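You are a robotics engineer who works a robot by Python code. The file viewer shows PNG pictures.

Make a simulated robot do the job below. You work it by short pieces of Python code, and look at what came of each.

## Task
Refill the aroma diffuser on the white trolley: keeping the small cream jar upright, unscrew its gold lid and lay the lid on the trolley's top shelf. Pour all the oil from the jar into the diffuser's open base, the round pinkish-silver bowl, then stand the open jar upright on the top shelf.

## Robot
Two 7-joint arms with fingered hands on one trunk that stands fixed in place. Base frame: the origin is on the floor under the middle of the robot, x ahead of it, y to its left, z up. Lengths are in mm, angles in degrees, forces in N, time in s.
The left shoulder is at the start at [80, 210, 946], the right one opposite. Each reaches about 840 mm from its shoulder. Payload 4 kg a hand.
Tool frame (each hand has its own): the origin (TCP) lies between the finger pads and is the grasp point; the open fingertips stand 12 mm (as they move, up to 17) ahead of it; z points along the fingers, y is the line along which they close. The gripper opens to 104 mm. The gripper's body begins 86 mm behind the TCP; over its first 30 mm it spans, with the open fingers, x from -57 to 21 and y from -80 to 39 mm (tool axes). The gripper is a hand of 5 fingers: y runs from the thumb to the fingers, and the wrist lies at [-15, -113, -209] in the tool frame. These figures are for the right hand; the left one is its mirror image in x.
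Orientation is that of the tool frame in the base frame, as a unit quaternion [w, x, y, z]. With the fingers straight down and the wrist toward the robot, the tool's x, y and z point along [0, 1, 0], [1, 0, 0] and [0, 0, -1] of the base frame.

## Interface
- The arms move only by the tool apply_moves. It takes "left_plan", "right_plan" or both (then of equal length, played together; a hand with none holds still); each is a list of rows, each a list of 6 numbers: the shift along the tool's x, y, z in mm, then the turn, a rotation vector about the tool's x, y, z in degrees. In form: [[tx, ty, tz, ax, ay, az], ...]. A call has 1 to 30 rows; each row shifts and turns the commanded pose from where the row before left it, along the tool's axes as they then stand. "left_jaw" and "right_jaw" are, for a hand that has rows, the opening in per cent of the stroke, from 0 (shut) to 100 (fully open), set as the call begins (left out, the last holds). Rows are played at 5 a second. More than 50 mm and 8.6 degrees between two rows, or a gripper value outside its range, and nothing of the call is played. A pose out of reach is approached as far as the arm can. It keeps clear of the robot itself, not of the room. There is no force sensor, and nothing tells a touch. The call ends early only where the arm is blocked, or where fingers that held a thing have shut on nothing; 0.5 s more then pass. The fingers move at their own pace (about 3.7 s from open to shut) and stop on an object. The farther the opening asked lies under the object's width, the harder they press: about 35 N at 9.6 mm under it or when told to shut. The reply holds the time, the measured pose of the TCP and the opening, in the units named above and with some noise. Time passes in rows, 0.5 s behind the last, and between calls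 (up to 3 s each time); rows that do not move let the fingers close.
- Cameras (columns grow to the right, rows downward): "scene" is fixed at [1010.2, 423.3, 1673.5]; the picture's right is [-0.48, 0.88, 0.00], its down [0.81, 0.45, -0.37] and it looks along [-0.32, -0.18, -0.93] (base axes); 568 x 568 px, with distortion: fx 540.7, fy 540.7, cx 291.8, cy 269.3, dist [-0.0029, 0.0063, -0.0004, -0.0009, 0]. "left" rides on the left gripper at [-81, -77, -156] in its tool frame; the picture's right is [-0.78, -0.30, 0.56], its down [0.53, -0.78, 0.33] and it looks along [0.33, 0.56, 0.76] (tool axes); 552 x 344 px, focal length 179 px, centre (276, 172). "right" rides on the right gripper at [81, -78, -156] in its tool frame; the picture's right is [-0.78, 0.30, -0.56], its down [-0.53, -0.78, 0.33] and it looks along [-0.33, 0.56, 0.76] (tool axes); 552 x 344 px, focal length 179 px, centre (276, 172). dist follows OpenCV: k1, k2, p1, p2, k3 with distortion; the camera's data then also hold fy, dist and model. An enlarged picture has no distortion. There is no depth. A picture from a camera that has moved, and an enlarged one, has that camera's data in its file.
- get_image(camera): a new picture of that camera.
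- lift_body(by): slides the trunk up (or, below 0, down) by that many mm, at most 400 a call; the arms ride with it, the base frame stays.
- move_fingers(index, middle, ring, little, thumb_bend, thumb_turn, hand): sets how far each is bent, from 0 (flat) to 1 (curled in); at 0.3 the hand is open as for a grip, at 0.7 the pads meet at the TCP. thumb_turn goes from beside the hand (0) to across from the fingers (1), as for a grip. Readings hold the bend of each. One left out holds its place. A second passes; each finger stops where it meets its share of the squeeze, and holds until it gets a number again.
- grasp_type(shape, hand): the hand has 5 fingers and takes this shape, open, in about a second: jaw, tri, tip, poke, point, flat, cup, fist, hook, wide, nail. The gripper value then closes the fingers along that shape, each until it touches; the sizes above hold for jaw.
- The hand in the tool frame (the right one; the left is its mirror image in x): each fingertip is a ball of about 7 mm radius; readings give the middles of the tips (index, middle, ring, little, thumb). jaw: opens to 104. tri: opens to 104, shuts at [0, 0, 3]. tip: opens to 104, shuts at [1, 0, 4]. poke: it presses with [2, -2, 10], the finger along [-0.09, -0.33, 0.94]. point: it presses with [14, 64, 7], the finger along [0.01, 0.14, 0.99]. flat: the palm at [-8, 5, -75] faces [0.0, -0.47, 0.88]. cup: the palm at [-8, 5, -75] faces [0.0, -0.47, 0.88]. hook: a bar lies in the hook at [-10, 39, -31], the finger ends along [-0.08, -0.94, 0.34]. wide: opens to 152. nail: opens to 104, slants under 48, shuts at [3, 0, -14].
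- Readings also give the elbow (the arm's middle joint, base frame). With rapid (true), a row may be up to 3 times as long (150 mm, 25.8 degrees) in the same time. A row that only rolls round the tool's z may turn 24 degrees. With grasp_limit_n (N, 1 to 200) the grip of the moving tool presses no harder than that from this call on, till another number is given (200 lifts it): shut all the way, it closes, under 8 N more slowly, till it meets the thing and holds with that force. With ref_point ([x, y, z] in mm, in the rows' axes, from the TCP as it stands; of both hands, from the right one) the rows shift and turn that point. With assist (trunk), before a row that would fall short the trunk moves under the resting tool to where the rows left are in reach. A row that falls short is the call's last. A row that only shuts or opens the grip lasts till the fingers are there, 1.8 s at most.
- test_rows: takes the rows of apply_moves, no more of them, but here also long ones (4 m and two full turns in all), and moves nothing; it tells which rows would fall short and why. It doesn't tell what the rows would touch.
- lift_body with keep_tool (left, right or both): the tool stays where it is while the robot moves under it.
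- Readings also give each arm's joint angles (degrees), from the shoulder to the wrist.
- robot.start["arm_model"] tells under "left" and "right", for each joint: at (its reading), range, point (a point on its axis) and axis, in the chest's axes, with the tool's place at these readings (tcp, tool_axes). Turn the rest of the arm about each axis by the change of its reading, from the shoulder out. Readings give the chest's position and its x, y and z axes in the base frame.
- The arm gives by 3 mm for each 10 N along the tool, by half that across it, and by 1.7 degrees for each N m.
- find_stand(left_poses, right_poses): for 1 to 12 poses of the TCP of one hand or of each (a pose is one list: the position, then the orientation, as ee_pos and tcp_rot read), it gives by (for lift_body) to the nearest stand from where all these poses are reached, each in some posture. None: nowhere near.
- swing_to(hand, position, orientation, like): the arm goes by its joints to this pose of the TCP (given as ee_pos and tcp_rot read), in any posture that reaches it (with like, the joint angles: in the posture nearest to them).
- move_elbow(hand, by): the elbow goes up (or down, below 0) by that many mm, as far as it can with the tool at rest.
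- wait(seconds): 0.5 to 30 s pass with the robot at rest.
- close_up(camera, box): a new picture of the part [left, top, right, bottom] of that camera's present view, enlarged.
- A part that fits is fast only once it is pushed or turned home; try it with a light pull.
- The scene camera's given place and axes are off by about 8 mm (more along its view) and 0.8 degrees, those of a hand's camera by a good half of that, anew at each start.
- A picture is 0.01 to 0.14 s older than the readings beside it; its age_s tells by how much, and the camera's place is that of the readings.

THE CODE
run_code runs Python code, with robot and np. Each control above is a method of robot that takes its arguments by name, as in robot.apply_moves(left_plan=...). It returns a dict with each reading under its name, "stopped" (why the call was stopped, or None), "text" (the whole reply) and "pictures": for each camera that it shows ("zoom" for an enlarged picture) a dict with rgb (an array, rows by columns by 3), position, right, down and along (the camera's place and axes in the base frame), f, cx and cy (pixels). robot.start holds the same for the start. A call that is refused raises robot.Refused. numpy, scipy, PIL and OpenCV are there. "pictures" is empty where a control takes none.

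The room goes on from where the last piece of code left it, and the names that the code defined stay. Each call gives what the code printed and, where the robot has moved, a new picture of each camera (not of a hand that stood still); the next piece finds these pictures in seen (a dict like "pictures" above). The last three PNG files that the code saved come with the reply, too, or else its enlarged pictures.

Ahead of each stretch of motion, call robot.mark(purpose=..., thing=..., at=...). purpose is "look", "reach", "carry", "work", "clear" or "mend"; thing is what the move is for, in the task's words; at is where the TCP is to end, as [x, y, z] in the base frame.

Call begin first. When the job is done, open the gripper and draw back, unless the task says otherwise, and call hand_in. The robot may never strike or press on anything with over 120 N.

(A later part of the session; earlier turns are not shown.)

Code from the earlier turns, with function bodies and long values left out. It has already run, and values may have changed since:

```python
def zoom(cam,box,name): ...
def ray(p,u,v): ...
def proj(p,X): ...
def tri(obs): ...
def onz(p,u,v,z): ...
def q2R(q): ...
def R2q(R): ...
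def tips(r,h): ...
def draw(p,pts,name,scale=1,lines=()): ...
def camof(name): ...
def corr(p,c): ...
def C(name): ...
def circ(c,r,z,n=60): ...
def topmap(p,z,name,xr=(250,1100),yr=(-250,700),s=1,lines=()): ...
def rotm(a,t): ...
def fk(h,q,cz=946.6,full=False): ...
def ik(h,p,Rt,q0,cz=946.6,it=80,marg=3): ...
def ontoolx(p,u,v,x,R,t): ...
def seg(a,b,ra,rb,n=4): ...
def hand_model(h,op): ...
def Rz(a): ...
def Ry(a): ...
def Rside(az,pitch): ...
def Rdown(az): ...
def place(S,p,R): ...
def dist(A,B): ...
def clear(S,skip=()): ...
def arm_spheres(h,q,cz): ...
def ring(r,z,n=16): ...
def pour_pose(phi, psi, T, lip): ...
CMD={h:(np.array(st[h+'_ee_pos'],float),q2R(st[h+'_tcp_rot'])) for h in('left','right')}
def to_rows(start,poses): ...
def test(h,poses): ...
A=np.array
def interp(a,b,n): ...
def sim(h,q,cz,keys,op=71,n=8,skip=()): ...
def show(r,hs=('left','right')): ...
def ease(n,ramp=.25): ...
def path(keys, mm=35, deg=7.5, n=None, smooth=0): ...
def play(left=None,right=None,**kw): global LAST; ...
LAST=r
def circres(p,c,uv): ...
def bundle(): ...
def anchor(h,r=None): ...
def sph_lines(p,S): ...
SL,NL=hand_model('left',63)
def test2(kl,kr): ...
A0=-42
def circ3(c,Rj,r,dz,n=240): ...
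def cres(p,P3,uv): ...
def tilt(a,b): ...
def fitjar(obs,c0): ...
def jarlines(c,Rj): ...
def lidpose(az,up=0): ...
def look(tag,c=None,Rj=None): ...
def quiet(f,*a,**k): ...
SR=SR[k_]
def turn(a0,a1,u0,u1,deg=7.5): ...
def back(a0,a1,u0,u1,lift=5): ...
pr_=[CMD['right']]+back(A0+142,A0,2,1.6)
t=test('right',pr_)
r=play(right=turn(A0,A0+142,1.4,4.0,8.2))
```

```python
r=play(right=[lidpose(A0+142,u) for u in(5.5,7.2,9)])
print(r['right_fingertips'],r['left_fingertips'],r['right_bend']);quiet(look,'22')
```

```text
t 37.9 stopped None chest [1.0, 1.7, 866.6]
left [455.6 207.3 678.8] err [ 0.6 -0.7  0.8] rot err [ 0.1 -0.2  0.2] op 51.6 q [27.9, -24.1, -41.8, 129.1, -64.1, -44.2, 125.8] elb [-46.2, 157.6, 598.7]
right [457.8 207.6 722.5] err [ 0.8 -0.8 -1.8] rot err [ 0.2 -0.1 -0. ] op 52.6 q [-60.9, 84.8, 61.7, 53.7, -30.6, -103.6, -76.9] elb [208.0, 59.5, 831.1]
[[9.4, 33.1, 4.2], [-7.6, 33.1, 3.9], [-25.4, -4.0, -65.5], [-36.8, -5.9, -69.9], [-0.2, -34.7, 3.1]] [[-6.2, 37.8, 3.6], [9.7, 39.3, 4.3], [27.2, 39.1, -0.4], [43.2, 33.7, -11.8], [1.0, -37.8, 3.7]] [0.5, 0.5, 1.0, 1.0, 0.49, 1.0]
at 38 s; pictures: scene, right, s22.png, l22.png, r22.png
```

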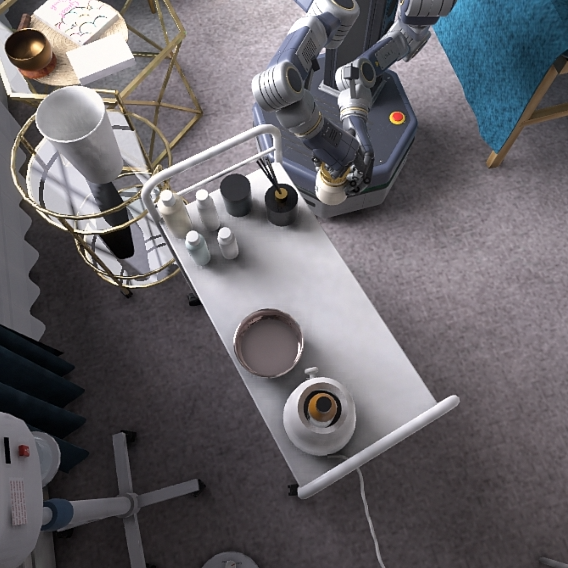

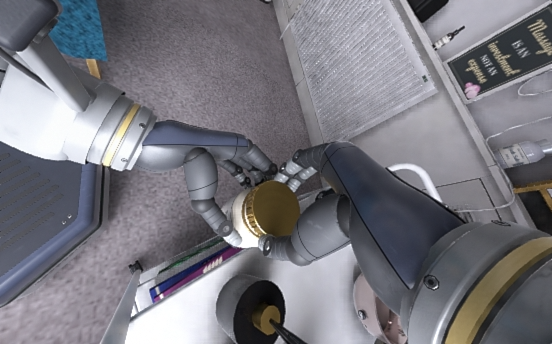

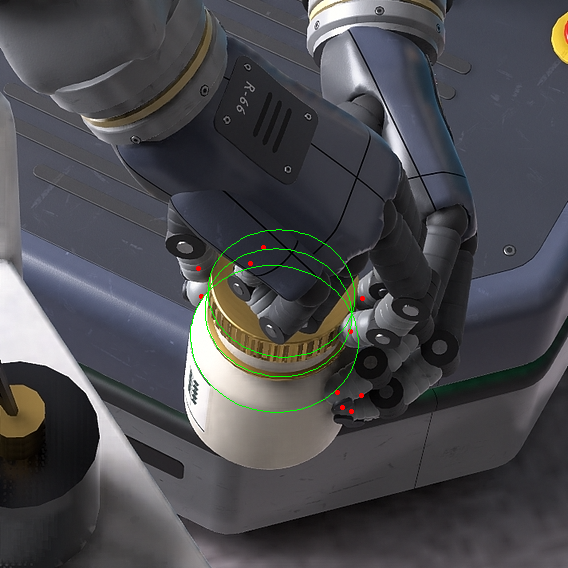

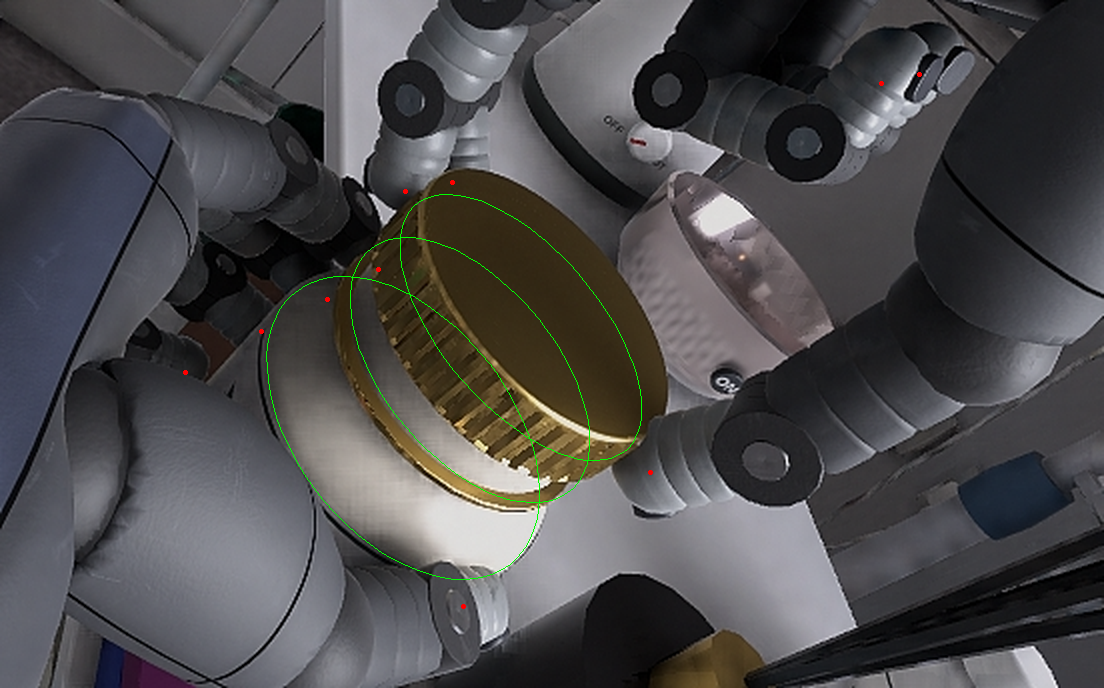

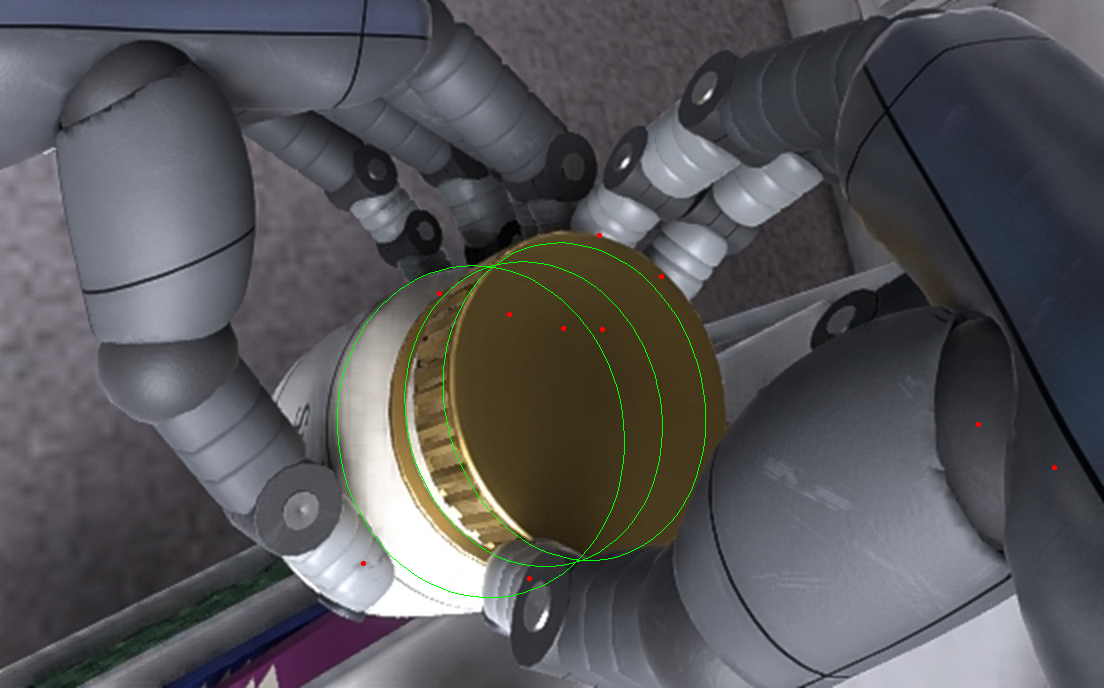

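```python
CYL=[('bowl',818.9,260,68,647),('warm',887.6,408,73,662),('warm2',887.6,408,64,712),('warm3',887.6,408,55,752),('warmb',887.6,409,26,784),('knob',823,357,15,653),
('big',679,-48,32,740),('tall',638,5,22,725),('green',716,28,22,698),('small',675.6,76,21,689),('candle',566,31,37,665),('reedj',535.5,125.7,37,659),('collar',535.5,125.7,13,673)]
LAY=A([609,245.])
up=[lidpose(A0+142,u) for u in(13,20,29)]
kr=[up[-1],(A([462,212,765.]),Rdown(92)),(A([520,235,755.]),Rdown(52)),(A([592,246,690.]),Rdown(27)),(A([*LAY,624.]),Rdown(25))]
pr_=up+path(kr,mm=17,deg=6.5,smooth=1.5)
WAIT=(A([515,405,690.]),Rside(-28,15))
pl_=[CMD['left']]*5+path([CMD['left'],WAIT],n=len(pr_)-7);pl_+=[pl_[-1]]*2
print(len(pr_),test2(pl_,pr_))
LIDS=A([np.r_[25*np.cos(a),25*np.sin(a),5,8] for a in np.linspace(0,6.28,12)])
JS=A([np.r_[0,0,z,38] for z in(-30,-10,10)])
q=A(LAST['right_joint angles'])
for a,b in zip(pl_,pr_):
    q,e=ik('right',*b,q,866.6,marg=0)
    Sx=np.r_[place(SR,*b),place(LIDS,*b),arm_spheres('right',q,866.6)];Lx=np.r_[place(SL,*a),place(JS,a[0],np.eye(3))]
    d,i,j=dist(Lx,Sx);print(b[0].round(0),q.round(0),round(e,1),round(d),i,j,clear(Sx),clear(Lx)[:2])
print(len(SL),len(SR))
```

```text
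24 every row is in reach
[457. 208. 728.] [ -60.   85.   61.   53.  -31. -104.  -76.] 0.1 -4 73 51 (56.6, 'reed', 42) (40.1, 'reedj')
[457. 209. 735.] [ -60.   86.   61.   52.  -31. -104.  -76.] 0.1 2 73 51 (60.2, 'reed', 42) (40.1, 'reedj')
[457. 209. 744.] [ -60.   87.   61.   52.  -31. -105.  -75.] 0.1 10 73 51 (65.3, 'reed', 42) (40.1, 'reedj')
[458. 209. 748.] [ -60.   88.   61.   52.  -32. -104.  -74.] 0.1 14 73 62 (67.4, 'reed', 42) (40.1, 'reedj')
[460. 211. 755.] [ -61.   88.   61.   53.  -32. -104.  -72.] 0.2 19 73 61 (71.3, 'reed', 42) (40.1, 'reedj')
[464. 213. 759.] [ -61.   88.   61.   54.  -33. -102.  -69.] 0.0 22 73 62 (72.3, 'reed', 42) (42.1, 'reedj')
[471. 215. 762.] [-62.  88.  60.  55. -34. -99. -64.] 0.0 23 73 51 (74.1, 'reed', 42) (44.5, 'shelf')
[479. 219. 762.] [-62.  88.  60.  55. -36. -96. -59.] 0.0 22 73 52 (73.9, 'reed', 42) (46.8, 'shelf')
[489. 223. 760.] [-63.  88.  59.  55. -38. -92. -53.] 0.0 20 73 52 (72.9, 'reed', 42) (49.8, 'shelf')
[498. 226. 759.] [-63.  87.  59.  54. -40. -89. -47.] 0.0 19 73 52 (72.4, 'reed', 42) (53.0, 'shelf')
[508. 230. 757.] [-64.  87.  58.  53. -42. -85. -40.] 0.0 21 73 52 (72.4, 'reed', 42) (56.2, 'shelf')
[518. 233. 753.] [-64.  87.  57.  52. -45. -82. -33.] 0.0 23 73 52 (70.1, 'reed', 42) (59.5, 'shelf')
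[529. 236. 746.] [-63.  86.  57.  50. -47. -79. -28.] 0.0 26 73 51 (65.0, 'reed', 42) (62.8, 'shelf')
[541. 238. 736.] [-62.  85.  56.  47. -48. -76. -22.] 0.0 31 73 51 (58.3, 'reed', 42) (66.1, 'shelf')
[554. 240. 725.] [-61.  85.  56.  44. -50. -73. -17.] 0.0 40 73 51 (52.1, 'reed', 42) (69.5, 'shelf')
[566. 242. 713.] [-59.  84.  55.  40. -52. -70. -10.] 0.0 52 73 51 (48.2, 'reed', 42) (72.8, 'shelf')
[578. 244. 702.] [-57.  84.  54.  35. -55. -68.  -3.] 0.0 66 73 62 (46.8, 'reed', 42) (76.2, 'shelf')
[588. 245. 689.] [-55.  84.  53.  31. -57. -65.   4.] 0.0 80 72 62 (45.2, 'reed', 43) (79.7, 'shelf')
[595. 246. 674.] [-54.  83.  53.  27. -57. -63.   6.] 0.0 93 72 62 (41.5, 'reed', 43) (82.9, 'shelf')
[600. 246. 659.] [-53.  82.  53.  25. -58. -61.   7.] 0.0 102 73 50 (36.7, 'reed', 44) (85.5, 'shelf')
[604. 245. 645.] [-52.  82.  53.  23. -58. -59.   9.] 0.0 96 73 50 (34.2, 'reed', 44) (87.2, 'shelf')
[606. 245. 635.] [-51.  81.  53.  22. -58. -58.  10.] 0.0 91 73 50 (31.8, 'reed', 45) (88.1, 'shelf')
[608. 245. 628.] [-50.  81.  53.  21. -58. -57.  11.] 0.1 86 73 50 (25.8, 'shelf', 19) (88.1, 'shelf')
[609. 245. 624.] [-50.  81.  53.  20. -59. -56.  11.] 0.1 84 73 50 (21.9, 'shelf', 19) (88.1, 'shelf')
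71 51
at 38 s; pictures: scene
```

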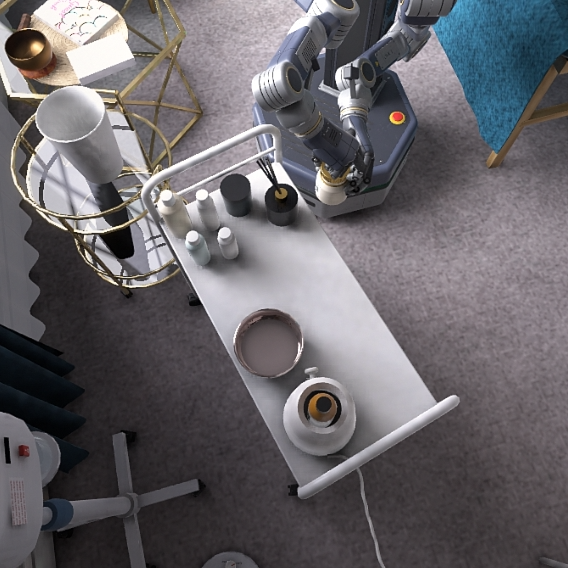

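```python
robot.mark(purpose='carry',thing='gold lid',at=[609,245,600])
r=play(left=pl_,right=pr_);S6=LAST
print(r['right_fingertips'],r['left_fingertips'],r['left_bend'])
quiet(zoom,'left',[230,150,350,250],'l23');quiet(zoom,'right',[205,140,335,260],'r23');quiet(zoom,'scene',[365,175,460,270],'s23')
for n in('l23','r23','s23'):draw(C(n),[],n,2)
```

```text
t 43.3 stopped None chest [2.2, 2.3, 865.5]
left [515.2 405.5 689.8] err [ 0.2  0.5 -0.2] rot err [-0.3 -0.2 -0.2] op 51.8 q [31.8, 8.6, 13.4, 110.8, 43.7, -54.0, 41.2] elb [104.4, 219.8, 564.3]
right [608.8 246.8 623.6] err [-0.2  1.8 -0.4] rot err [ 0.2 -0.1 -0.1] op 52.6 q [-50.5, 80.0, 50.9, 21.0, -56.6, -56.6, 11.3] elb [253.1, 28.0, 800.6]
[[9.4, 33.1, 4.2], [-7.6, 33.1, 3.9], [-25.4, -4.0, -65.5], [-36.8, -5.9, -69.9], [0.6, -35.6, 2.9]] [[-6.2, 37.8, 3.6], [11.6, 38.5, 3.8], [27.7, 37.7, 0.1], [43.2, 33.7, -11.8], [1.0, -37.8, 3.7]] [0.46, 0.45, 0.46, 0.51, 0.55, 1.0]
at 43 s; pictures: scene, right, left, l23.png, r23.png, s23.png
```

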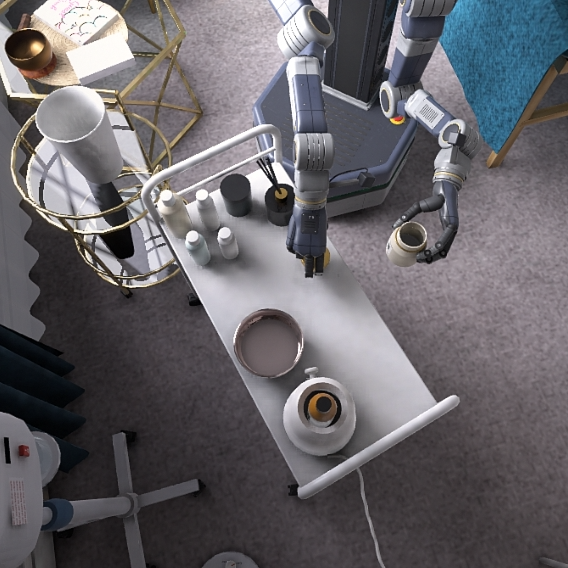

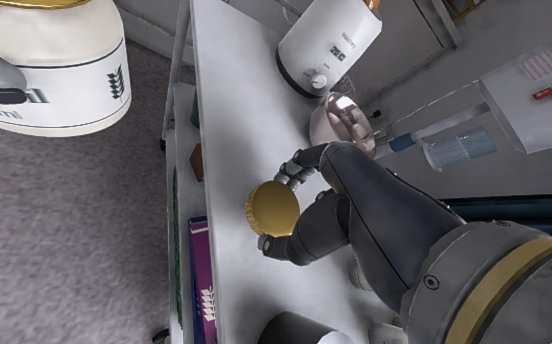

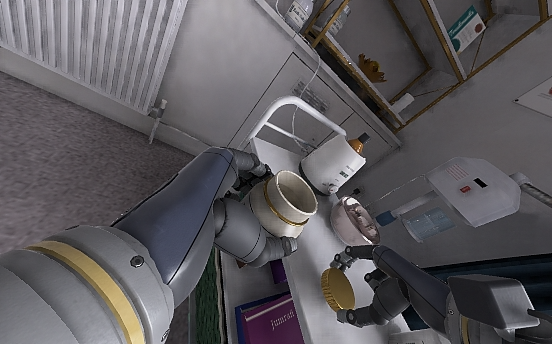

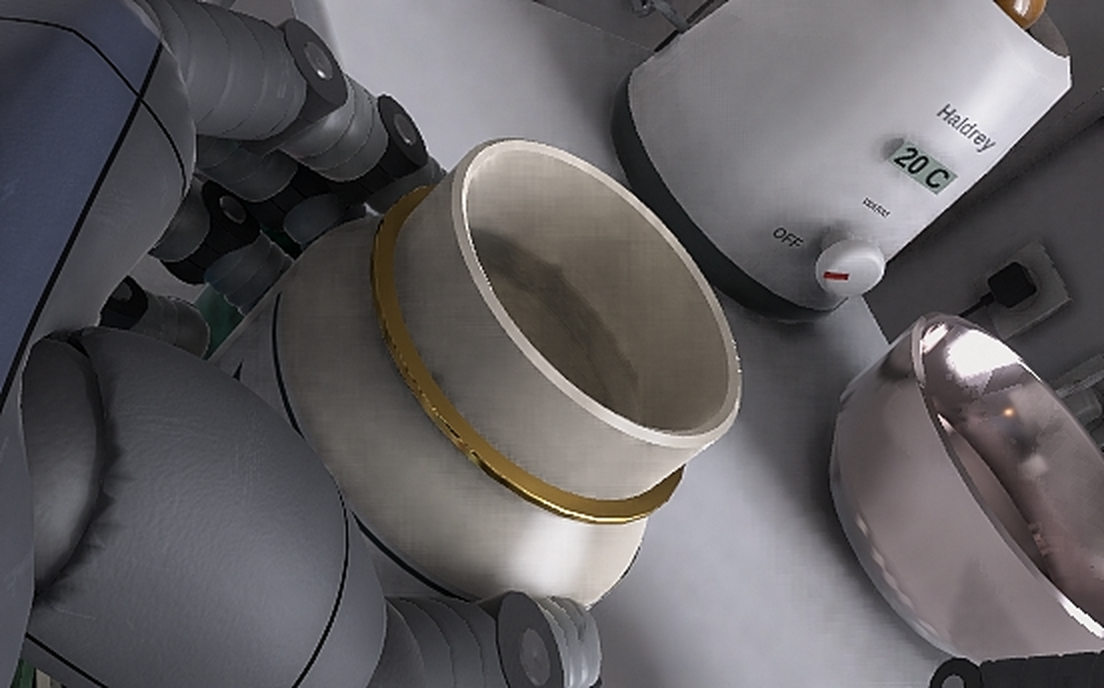

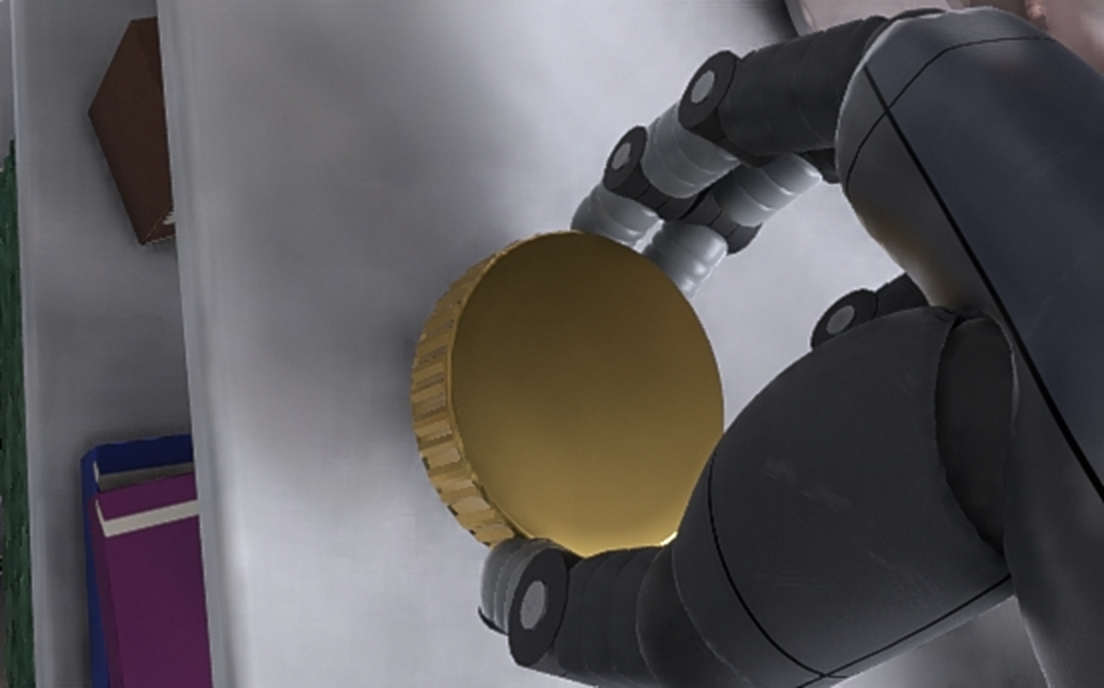

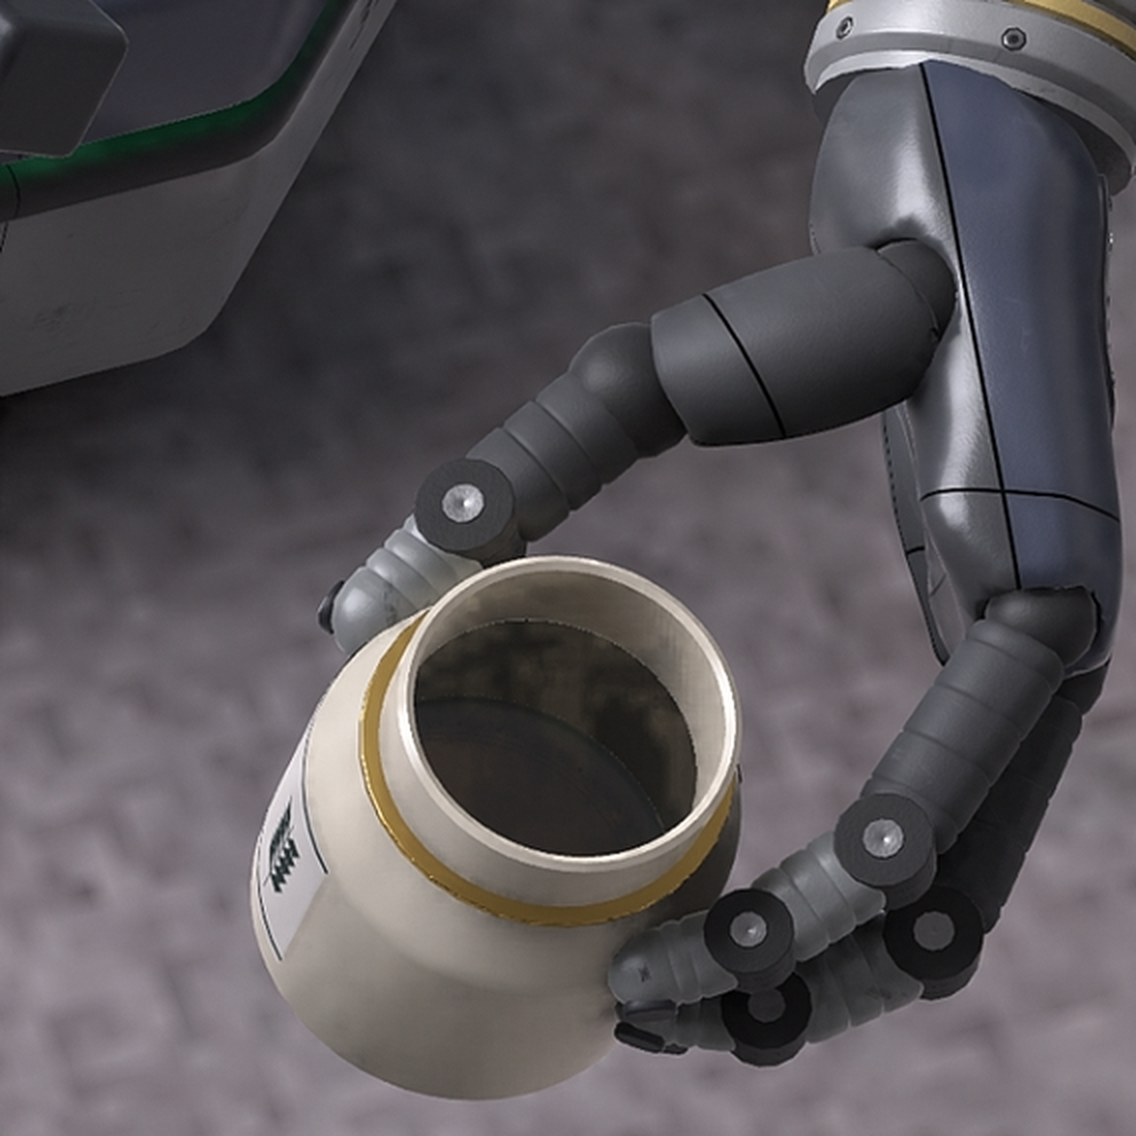

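```python
ob=[('s23',27,-2,[(398,706),(740,708),(565,556),(570,870),(450,590),(690,600),(447,818),(692,822)]),
('l23',27,-2,[(452,200),(470,152),(515,137),(600,163),(680,235),(730,320),(740,400),(715,440),(670,447),(600,418),(530,355),(475,275)]),
('l23',35.5,-36,[(280,295),(273,335),(279,385),(298,432),(358,518),(400,560),(445,592)])]
pL6=A(S6['left_ee_pos']);RL6=q2R(S6['left_tcp_rot'])
x=fitjar(ob,pL6+[1,0,41]);c6=x[:3];Rj6=tilt(*x[3:])
quiet(zoom,'right',[0,0,200,150],'r24');quiet(zoom,'left',[295,240,405,335],'l24')
draw(C('r24'),[],'r24',2,[circ3(c6,Rj6,r,dz,80) for r,dz in[(30.3,-19),(35.5,-36),(35.5,-76),(32,-88)]])
pR=A(S6['right_ee_pos']);RR=q2R(S6['right_tcp_rot'])
draw(C('l24'),tips(S6,'right'),'l24',2,[circ3(pR,RR,30.3,-3),circ3(pR,RR,30.3,12)])
p=dict(C('s23'));p['rgb']=(255*(p['rgb']/255.)**.55).astype(np.uint8)
draw(p,[],'s23',2,[circ3(c6,Rj6,r,dz,80) for r,dz in[(27,-2),(25,-20),(33,-50),(33,-60),(32,-88)]])
```

```text
centre [517.  407.4 729. ] tilt [-1.3 -0.5] axis [-0.009  0.023  1.   ] rms 2.1
at 43 s; pictures: r24.png, l24.png, s23.png
```

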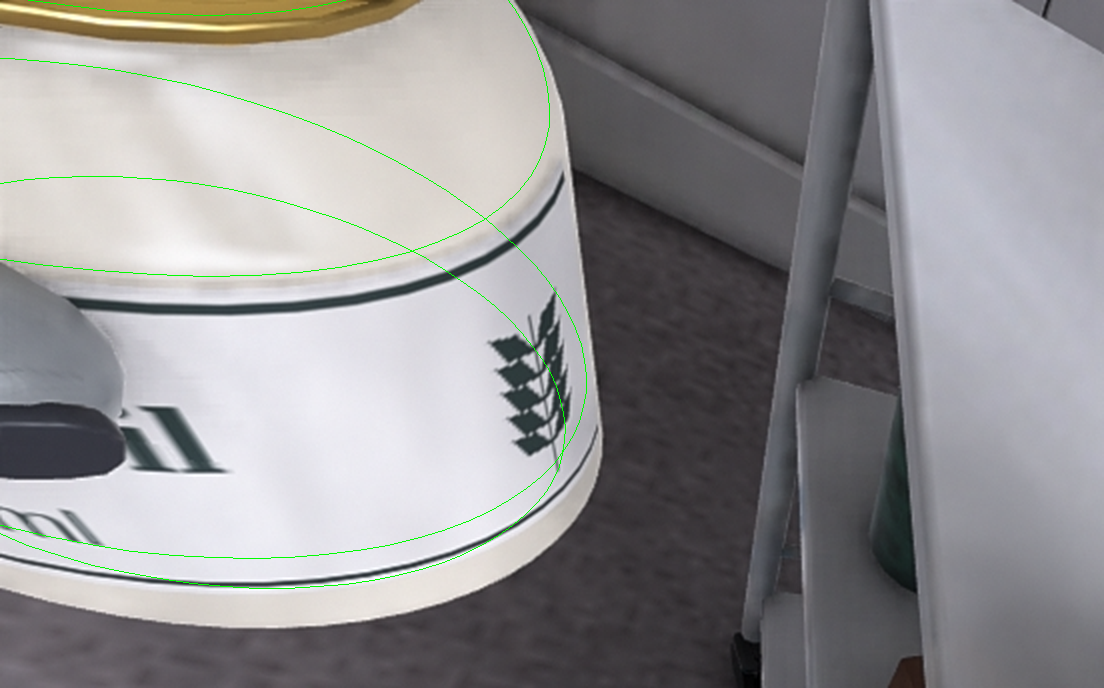

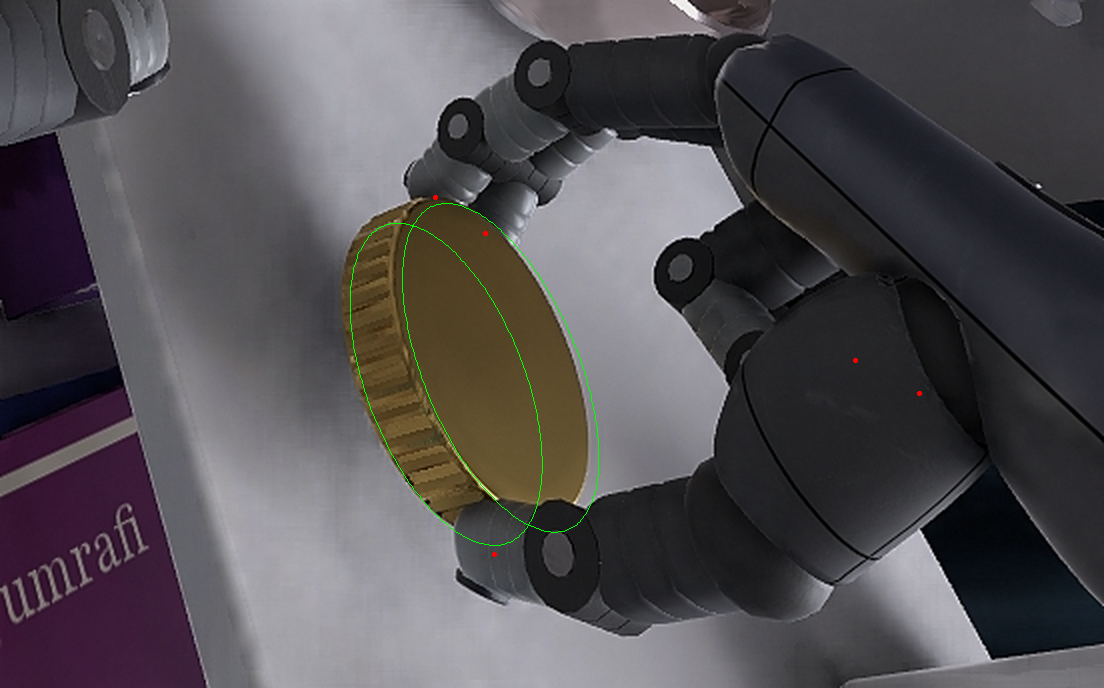

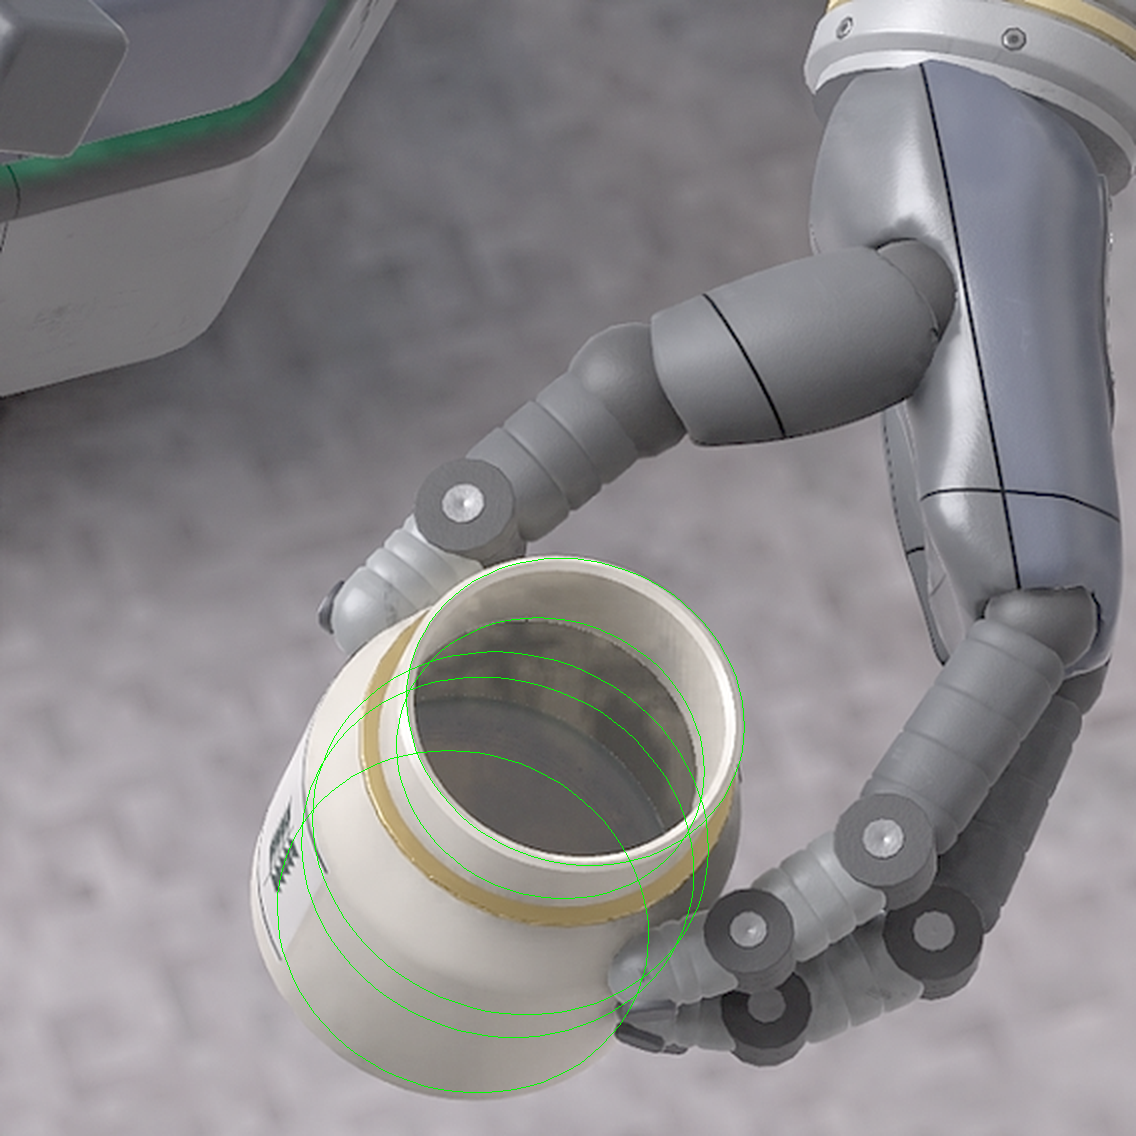

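```python
robot.mark(purpose='carry',thing='gold lid',at=[609,245,599.5])
r=play(right=[(A([*LAY,z]),Rdown(25)) for z in(619,612,606,602.5,600.5,599.5)])
print(r['right_fingertips'])
pR=A(r['right_ee_pos']);RR=q2R(r['right_tcp_rot'])
quiet(zoom,'left',[280,245,390,340],'l25');quiet(zoom,'right',[205,140,335,260],'r25')
draw(C('l25'),tips(r,'right'),'l25',2,[circ3(pR,RR,30.3,-3),circ3(pR,RR,30.3,12)]);draw(C('r25'),[],'r25',2)
```

```text
t 44.7 stopped None chest [2.3, 2.3, 865.5]
left [515.7 405.1 689.3] err [ 0.7  0.1 -0.7] rot err [-0.3 -0.1 -0.1] op 51.8 q [31.7, 8.5, 13.3, 110.8, 43.6, -53.8, 41.3] elb [103.3, 219.6, 567.3]
right [609.9 246.9 598.3] err [ 0.9  1.9 -1.2] rot err [ 0.4 -0.1 -0.1] op 52.1 q [-49.6, 78.2, 50.3, 18.8, -56.4, -53.8, 12.8] elb [253.9, 22.9, 793.4]
[[9.4, 33.1, 4.2], [-7.6, 33.1, 3.9], [-25.4, -4.0, -65.5], [-36.8, -5.9, -69.9], [0.6, -35.6, 2.9]]
at 45 s; pictures: scene, right, l25.png, r25.png
```

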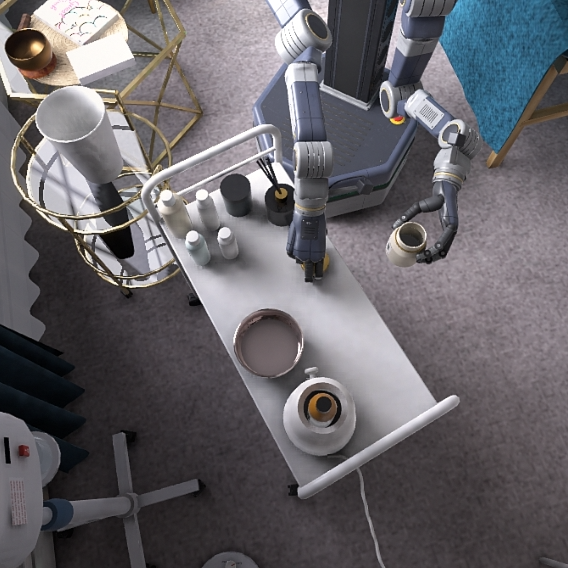

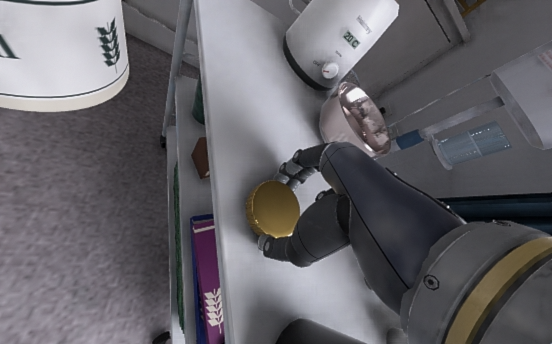

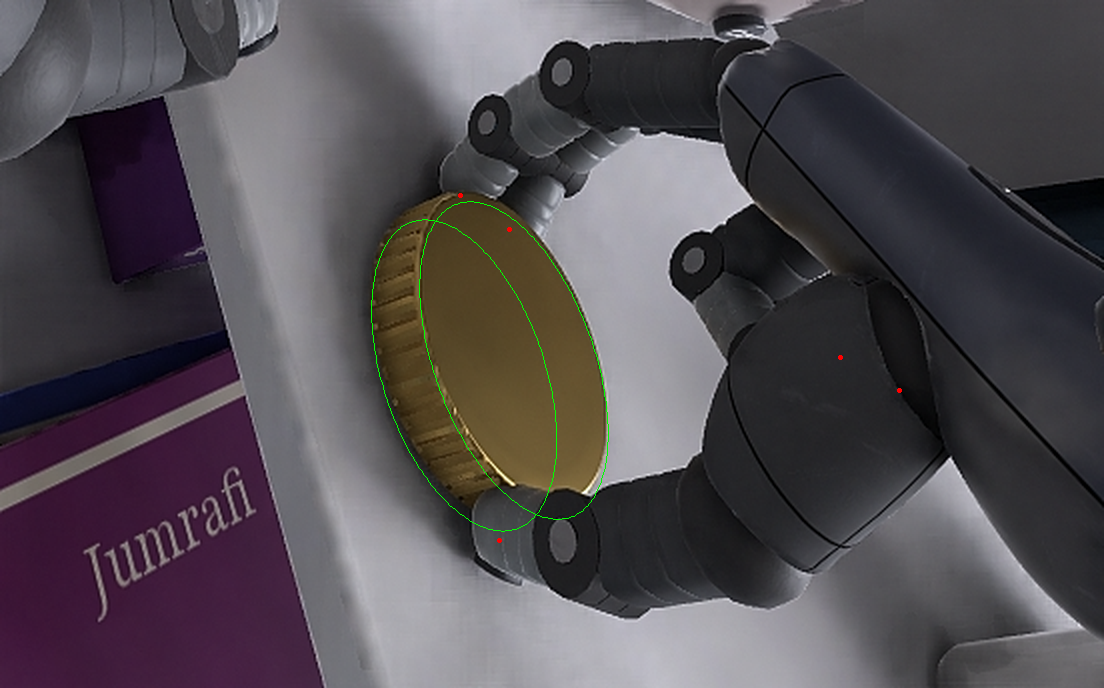

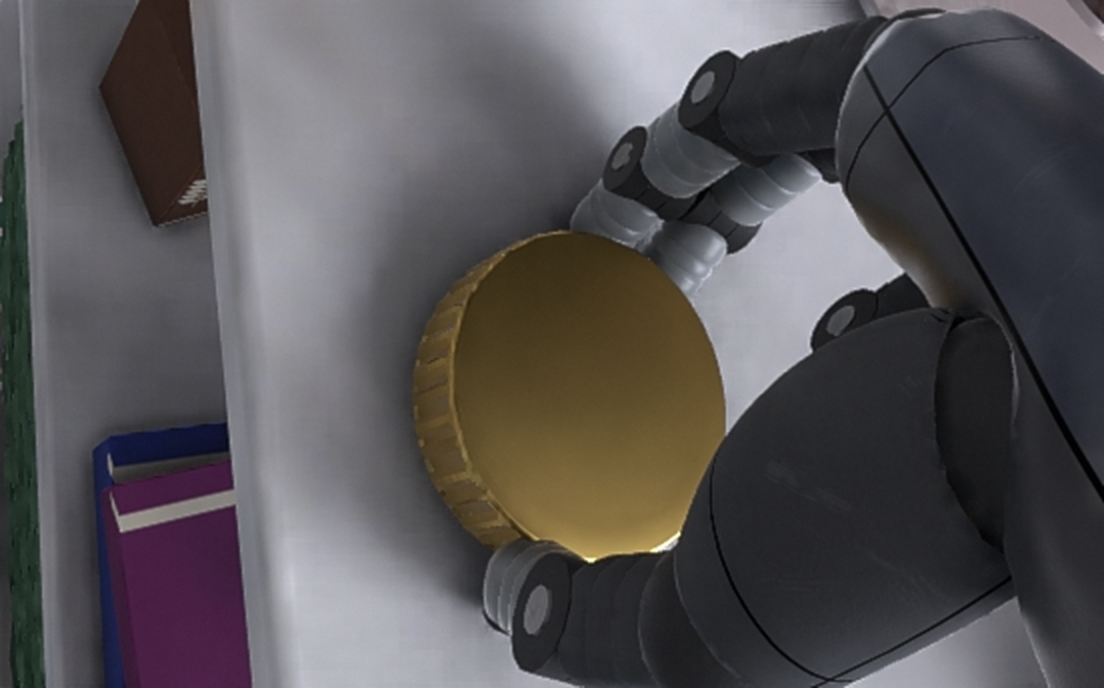

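```python
kr=[CMD['right'],(A([607,245,655.]),Rdown(25)),(A([490,215,780.]),Rdown(25)),(A([385,10,850.]),Rdown(25))]
pr_=[CMD['right']]+path(kr,mm=30,smooth=1.3)
SRo,NRo=hand_model('right',85);q=A(LAST['right_joint angles']);w=[]
for b in pr_[3:]:
    q,e=ik('right',*b,q,866,marg=0);Sx=np.r_[place(SRo,*b),arm_spheres('right',q,866)];w.append((clear(Sx,('shelf',))[:2],round(dist(place(SL,*CMD['left']),Sx)[0])))
t=test('right',pr_);print(len(pr_),t.split('\n')[0],min(w),min(a[1] for a in w))
if 'every row' in t and min(w)[0][0]>15 and min(a[1] for a in w)>20:
    robot.mark(purpose='clear',thing='gold lid',at=kr[-1][0].tolist())
    r=play(right=pr_,right_jaw=78)
```

```text
21 every row is in reach ((29.5, 'reed'), 212) 104
t 50.2 stopped None chest [2.4, 0.6, 865.5]
left [515.7 405.1 689.4] err [ 0.7  0.1 -0.6] rot err [-0.3 -0.1 -0.1] op 51.8 q [31.7, 8.7, 13.3, 110.8, 43.4, -53.9, 41.4] elb [103.7, 221.1, 564.7]
right [385.1   8.4 847.2] err [ 0.1 -1.6 -2.8] rot err [ 0.4 -0.1 -0.1] op 81.0 q [-80.2, 90.2, 42.8, 107.8, -74.3, -109.9, -41.2] elb [117.1, 88.4, 851.6]
at 50 s; pictures: scene, right
```

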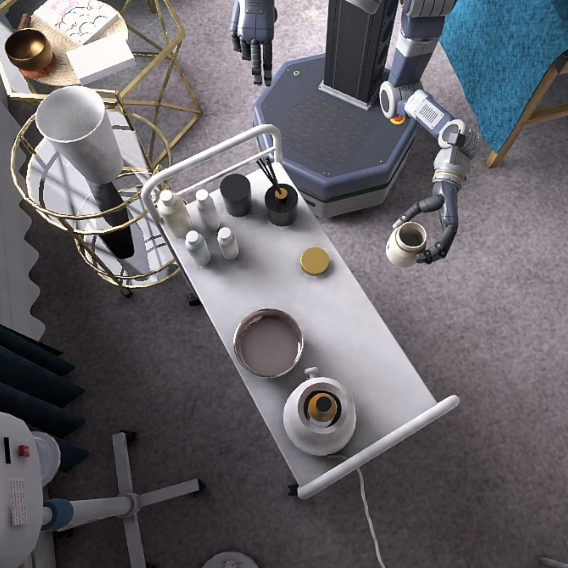

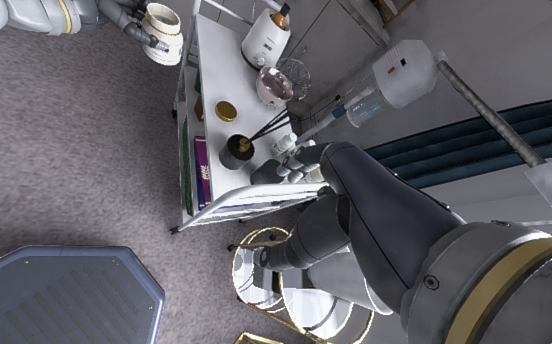

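```python
ZS=586.5;BOWL=A([818.9,260.1]);RIM=646
CYL.append(('lid',610,247,31,602))
# jar frame (origin bottom centre, x = hand's forward) in the left tool frame
Rj_w=tilt(-1.4,-.5)@Rz(-28);rim_w=c6+[0,0,-1.5];pj_w=rim_w-Rj_w@[0,0,85]
R_jt=Rj_w.T@RL6;p_jt=Rj_w.T@(pL6-pj_w);print(p_jt)
def pour_pose(phi,psi,T,lip):
    Rj=Rz(psi)@Ry(T)@Rz(-phi);pj=lip-Rj@(Rz(phi)@A([26.5,0,85.]))
    return pj,Rj,pj+Rj@p_jt,Rj@R_jt
JAR=A(ring(35,2,24)+ring(35.5,30,24)+ring(35.5,57,24)+ring(27,85,24))
sh=A([80,211,865.5])
def lowest(phi,psi,T,off=15):
    d=A([np.cos(np.radians(psi)),np.sin(np.radians(psi))])
    for z in range(655,900,3):
        pj,Rj,p,R=pour_pose(phi,psi,T,np.r_[BOWL-off*d,z]);w=p+R@[15,-113.5,-209]
        S=np.r_[place(SL,p,R),place(JAR,pj,Rj),A(seg(w,w+(sh-w)*.4,48,52,6))]
        if clear(S)[0]>=10 and clear(S,('bowl',))[0]>=20:return z-RIM,round(np.linalg.norm(w-sh))
for T in(60,70,80,90,110,130,150):
    o=[]
    for phi in list(range(-70,-9,10))+list(range(60,131,10)):
        for da in range(-70,-9,10):
            a=lowest(phi,phi+da,T)
            if a and a[1]<585:o.append((a[0],phi,phi+da,a[1]))
    print(T,'pron',sorted([a for a in o if a[1]<0])[:4],'sup',sorted([a for a in o if a[1]>0])[:5])
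```

```text
[-1.44587275 -1.89666282 47.24250711]
60 pron [(48, -30, -50, 529), (48, -20, -50, 536), (48, -20, -40, 545), (48, -10, -50, 551)] sup [(54, 60, 30, 576), (54, 60, 40, 568), (54, 60, 50, 566), (57, 70, 30, 576), (57, 70, 40, 559)]
70 pron [(39, -20, -50, 554), (39, -20, -40, 568), (39, -10, -50, 571), (39, -10, -40, 579)] sup [(48, 70, 50, 574), (48, 70, 60, 566), (54, 80, 40, 583), (54, 80, 50, 563), (54, 80, 60, 549)]
80 pron [(30, -20, -50, 575), (33, -30, -60, 546), (33, -20, -60, 562), (72, -60, -70, 524)] sup [(45, 80, 60, 568), (45, 80, 70, 556), (51, 90, 50, 578), (51, 90, 60, 555), (51, 90, 70, 539)]
90 pron [(21, -20, -60, 579), (57, -50, -70, 525), (57, -40, -70, 530), (57, -30, -70, 544)] sup [(39, 80, 70, 571), (45, 90, 60, 573), (45, 90, 70, 552), (45, 90, 80, 539), (51, 100, 60, 563)]
110 pron [(51, -70, -80, 537), (51, -60, -80, 525), (51, -50, -80, 522), (51, -40, -80, 530)] sup [(30, 90, 70, 581), (30, 90, 80, 558), (36, 100, 70, 563), (36, 100, 80, 541), (36, 100, 90, 527)]
130 pron [(21, -50, -90, 527), (21, -40, -90, 530), (30, -50, -100, 525), (30, -40, -100, 523)] sup [(21, 90, 80, 579), (30, 100, 80, 558), (30, 100, 90, 537), (39, 110, 70, 567), (39, 110, 80, 543)]
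150 pron [(30, -40, -100, 525), (42, -50, -90, 526), (42, -40, -110, 520), (54, -50, -120, 544)] sup [(24, 100, 80, 575), (24, 100, 90, 550), (36, 110, 70, 580), (36, 110, 80, 554), (36, 110, 90, 536)]
at 50 s; pictures: none, as the robot has not moved
```

```python
from scipy.interpolate import PchipInterpolator
TK=[0,30,55,70,90,110,130,150]
PK=PchipInterpolator(TK,A([(82,56,101,20),(82,56,89,20),(82,57,68,19),(83,59,55,18),(90,67,46,16),(97,74,37,12),(101,79,33,8),(102,81,31,6)]))
def pour(T):
    phi,psi,z,off=PK(T);d=A([np.cos(np.radians(psi)),np.sin(np.radians(psi))]);return pour_pose(phi,psi,T,np.r_[BOWL-off*d,RIM+z])
def jar_of(p,R):
    Rj=R@R_jt.T;return p-Rj@p_jt,Rj
keys=[CMD['left'],(A([650,310,714.]),Rside(-27,15))]+[pour(T)[2:] for T in(0,15,30,42,55)]
pl_=path(keys,mm=22,deg=6.5,smooth=1.2)
def check(poses,skip=()):
    q=A(LAST['left_joint angles']);Rx=np.r_[place(SRo,*CMD['right']),arm_spheres('right',LAST['right_joint angles'],865.5)]
    for p,R in poses:
        q,e=ik('left',p,R,q,865.5,marg=0);S=np.r_[place(SL,p,R),place(JAR,*jar_of(p,R)),arm_spheres('left',q,865.5)]
        print(p.round(0),q.round(0),round(e,1),clear(S)[:2],clear(S,('bowl','shelf'))[:2],round(dist(S,Rx)[0]))
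check(pl_[::2]);print();check([pour(T)[2:] for T in range(60,151,10)])
print(len(pl_),test('left',pl_).split('\n')[0]);print(test('left',keys[1:]+[pour(T)[2:] for T in range(60,151,10)]))
```

```text
[519. 402. 691.] [ 31.   9.  13. 111.  42. -53.  42.] 0.1 (85.2, 'shelf') (120.7, 'lid') 195
[534. 392. 693.] [ 29.  10.  11. 110.  38. -51.  46.] 0.0 (75.2, 'shelf') (106.7, 'lid') 194
[559. 374. 698.] [ 25.  12.   9. 109.  31. -49.  52.] 0.0 (67.3, 'shelf') (86.4, 'lid') 193
[593. 350. 704.] [ 20.  16.   7. 106.  21. -46.  61.] 0.0 (68.6, 'lid') (68.6, 'lid') 193
[628. 325. 710.] [ 15.  20.   5. 101.  12. -44.  69.] 0.0 (64.8, 'lid') (64.8, 'lid') 193
[664. 301. 713.] [ 10.  25.   4.  95.   3. -42.  76.] 0.0 (58.2, 'bowl') (67.1, 'lid') 194
[701. 277. 712.] [  5.  30.   4.  87.  -4. -39.  82.] 0.0 (24.0, 'bowl') (72.2, 'lid') 193
[738. 254. 711.] [  1.  36.   5.  78. -12. -36.  88.] 0.0 (18.1, 'bowl') (71.5, 'reedj') 180
[774. 231. 710.] [ -2.  42.   6.  69. -19. -33.  94.] 0.1 (17.1, 'bowl') (46.9, 'reed') 166
[788. 217. 711.] [ -4.  47.   7.  64. -17. -39.  97.] 0.0 (14.2, 'bowl') (38.6, 'reed') 152
[785. 211. 715.] [ -4.  51.  10.  64. -10. -51.  97.] 0.1 (11.8, 'bowl') (46.8, 'reed') 144
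[782. 208. 717.] [ -4.  55.  13.  62.  -4. -60.  99.] 0.1 (11.0, 'bowl') (58.3, 'reed') 141
[781. 206. 717.] [ -3.  60.  16.  58.  -1. -67. 102.] 0.0 (11.4, 'bowl') (69.2, 'reed') 140
[782. 205. 716.] [ -3.  62.  18.  54.   1. -71. 104.] 0.0 (12.3, 'bowl') (75.9, 'reed') 141
[782. 205. 716.] [ -2.  64.  19.  52.   2. -73. 105.] 0.0 (11.4, 'bowl') (79.9, 'reed') 141

[783. 205. 715.] [  4.  65.   8.  49.  13. -74. 111.] 0.0 (10.5, 'bowl') (93.6, 'lid') 162
[785. 207. 715.] [  5.  68.  12.  43.  16. -76. 114.] 0.0 (11.1, 'bowl') (94.3, 'lid') 165
[790. 208. 718.] [  6.  70.  16.  38.  20. -76. 118.] 0.0 (13.8, 'bowl') (96.8, 'lid') 167
[797. 211. 720.] [  6.  69.  21.  37.  24. -74. 121.] 0.0 (12.5, 'bowl') (96.8, 'lid') 170
[802. 217. 721.] [  6.  68.  26.  36.  28. -71. 125.] 0.0 (11.6, 'bowl') (93.6, 'warm3') 173
[807. 224. 722.] [  5.  67.  30.  36.  33. -69. 128.] 0.0 (12.8, 'bowl') (93.7, 'warm2') 174
[811. 233. 724.] [  5.  65.  35.  36.  37. -67. 131.] 0.0 (14.4, 'bowl') (82.2, 'warm2') 174
[814. 242. 725.] [  5.  65.  39.  35.  41. -65. 134.] 0.0 (13.0, 'bowl') (72.1, 'warm2') 174
[816. 251. 725.] [  5.  65.  43.  33.  44. -65. 137.] 0.0 (13.6, 'bowl') (64.4, 'warm2') 174
[817. 260. 724.] [  6.  65.  47.  30.  48. -65. 140.] 0.0 (15.3, 'bowl') (58.6, 'warm2') 175
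29 every row is in reach
every row is in reach
left fingertips at the last pose, as now bent (base frame): [[826.0, 230.0, 701.0], [820.0, 220.0, 715.0], [811.0, 214.0, 727.0], [794.0, 211.0, 737.0], [817.0, 292.0, 745.0]]
at 50 s; pictures: scene
```

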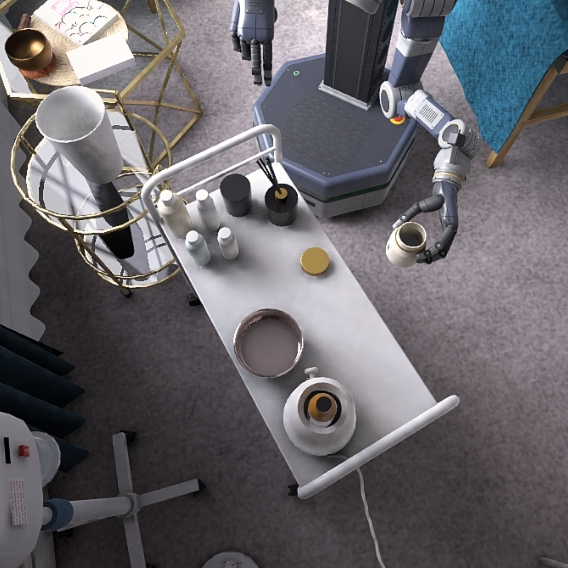

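```python
robot.mark(purpose='carry',thing='small cream jar',at=pl_[-1][0].tolist())
r=play(left=pl_);print(r['left_fingertips'])
def lookpour(tag,ov=True):
    quiet(zoom,'scene',[205,255,335,385],'s'+tag);quiet(zoom,'left',[225,100,405,260],'l'+tag);quiet(zoom,'right',[235,40,335,125],'r'+tag)
    pj,Rj=jar_of(A(LAST['left_ee_pos']),q2R(LAST['left_tcp_rot']))
    for n in'slr':draw(C(n+tag),[],n+tag,2,[circ3(pj,Rj,27,85),circ(BOWL,67.5,RIM)] if ov else [])
lookpour('26')
```

```text
t 56.5 stopped None chest [4.1, 0.8, 866.6]
left [782.1 206.2 715.4] err [ 0.3  1.1 -0.4] rot err [ 0.   0.2 -0.1] op 51.7 q [-2.9, 64.3, 21.4, 52.6, 0.9, -73.1, 103.6] elb [339.9, 190.4, 720.0]
right [385.4   8.5 847.1] err [ 0.4 -1.5 -2.9] rot err [ 0.2 -0.1 -0.1] op 81.0 q [-80.4, 90.1, 42.7, 107.8, -74.4, -109.9, -41.1] elb [120.0, 88.2, 853.2]
[[-6.2, 37.8, 3.6], [11.3, 40.2, 4.0], [27.8, 38.9, 1.7], [43.2, 33.7, -11.8], [0.9, -38.3, 3.5]]
at 57 s; pictures: scene, left, s26.png, l26.png, r26.png
```

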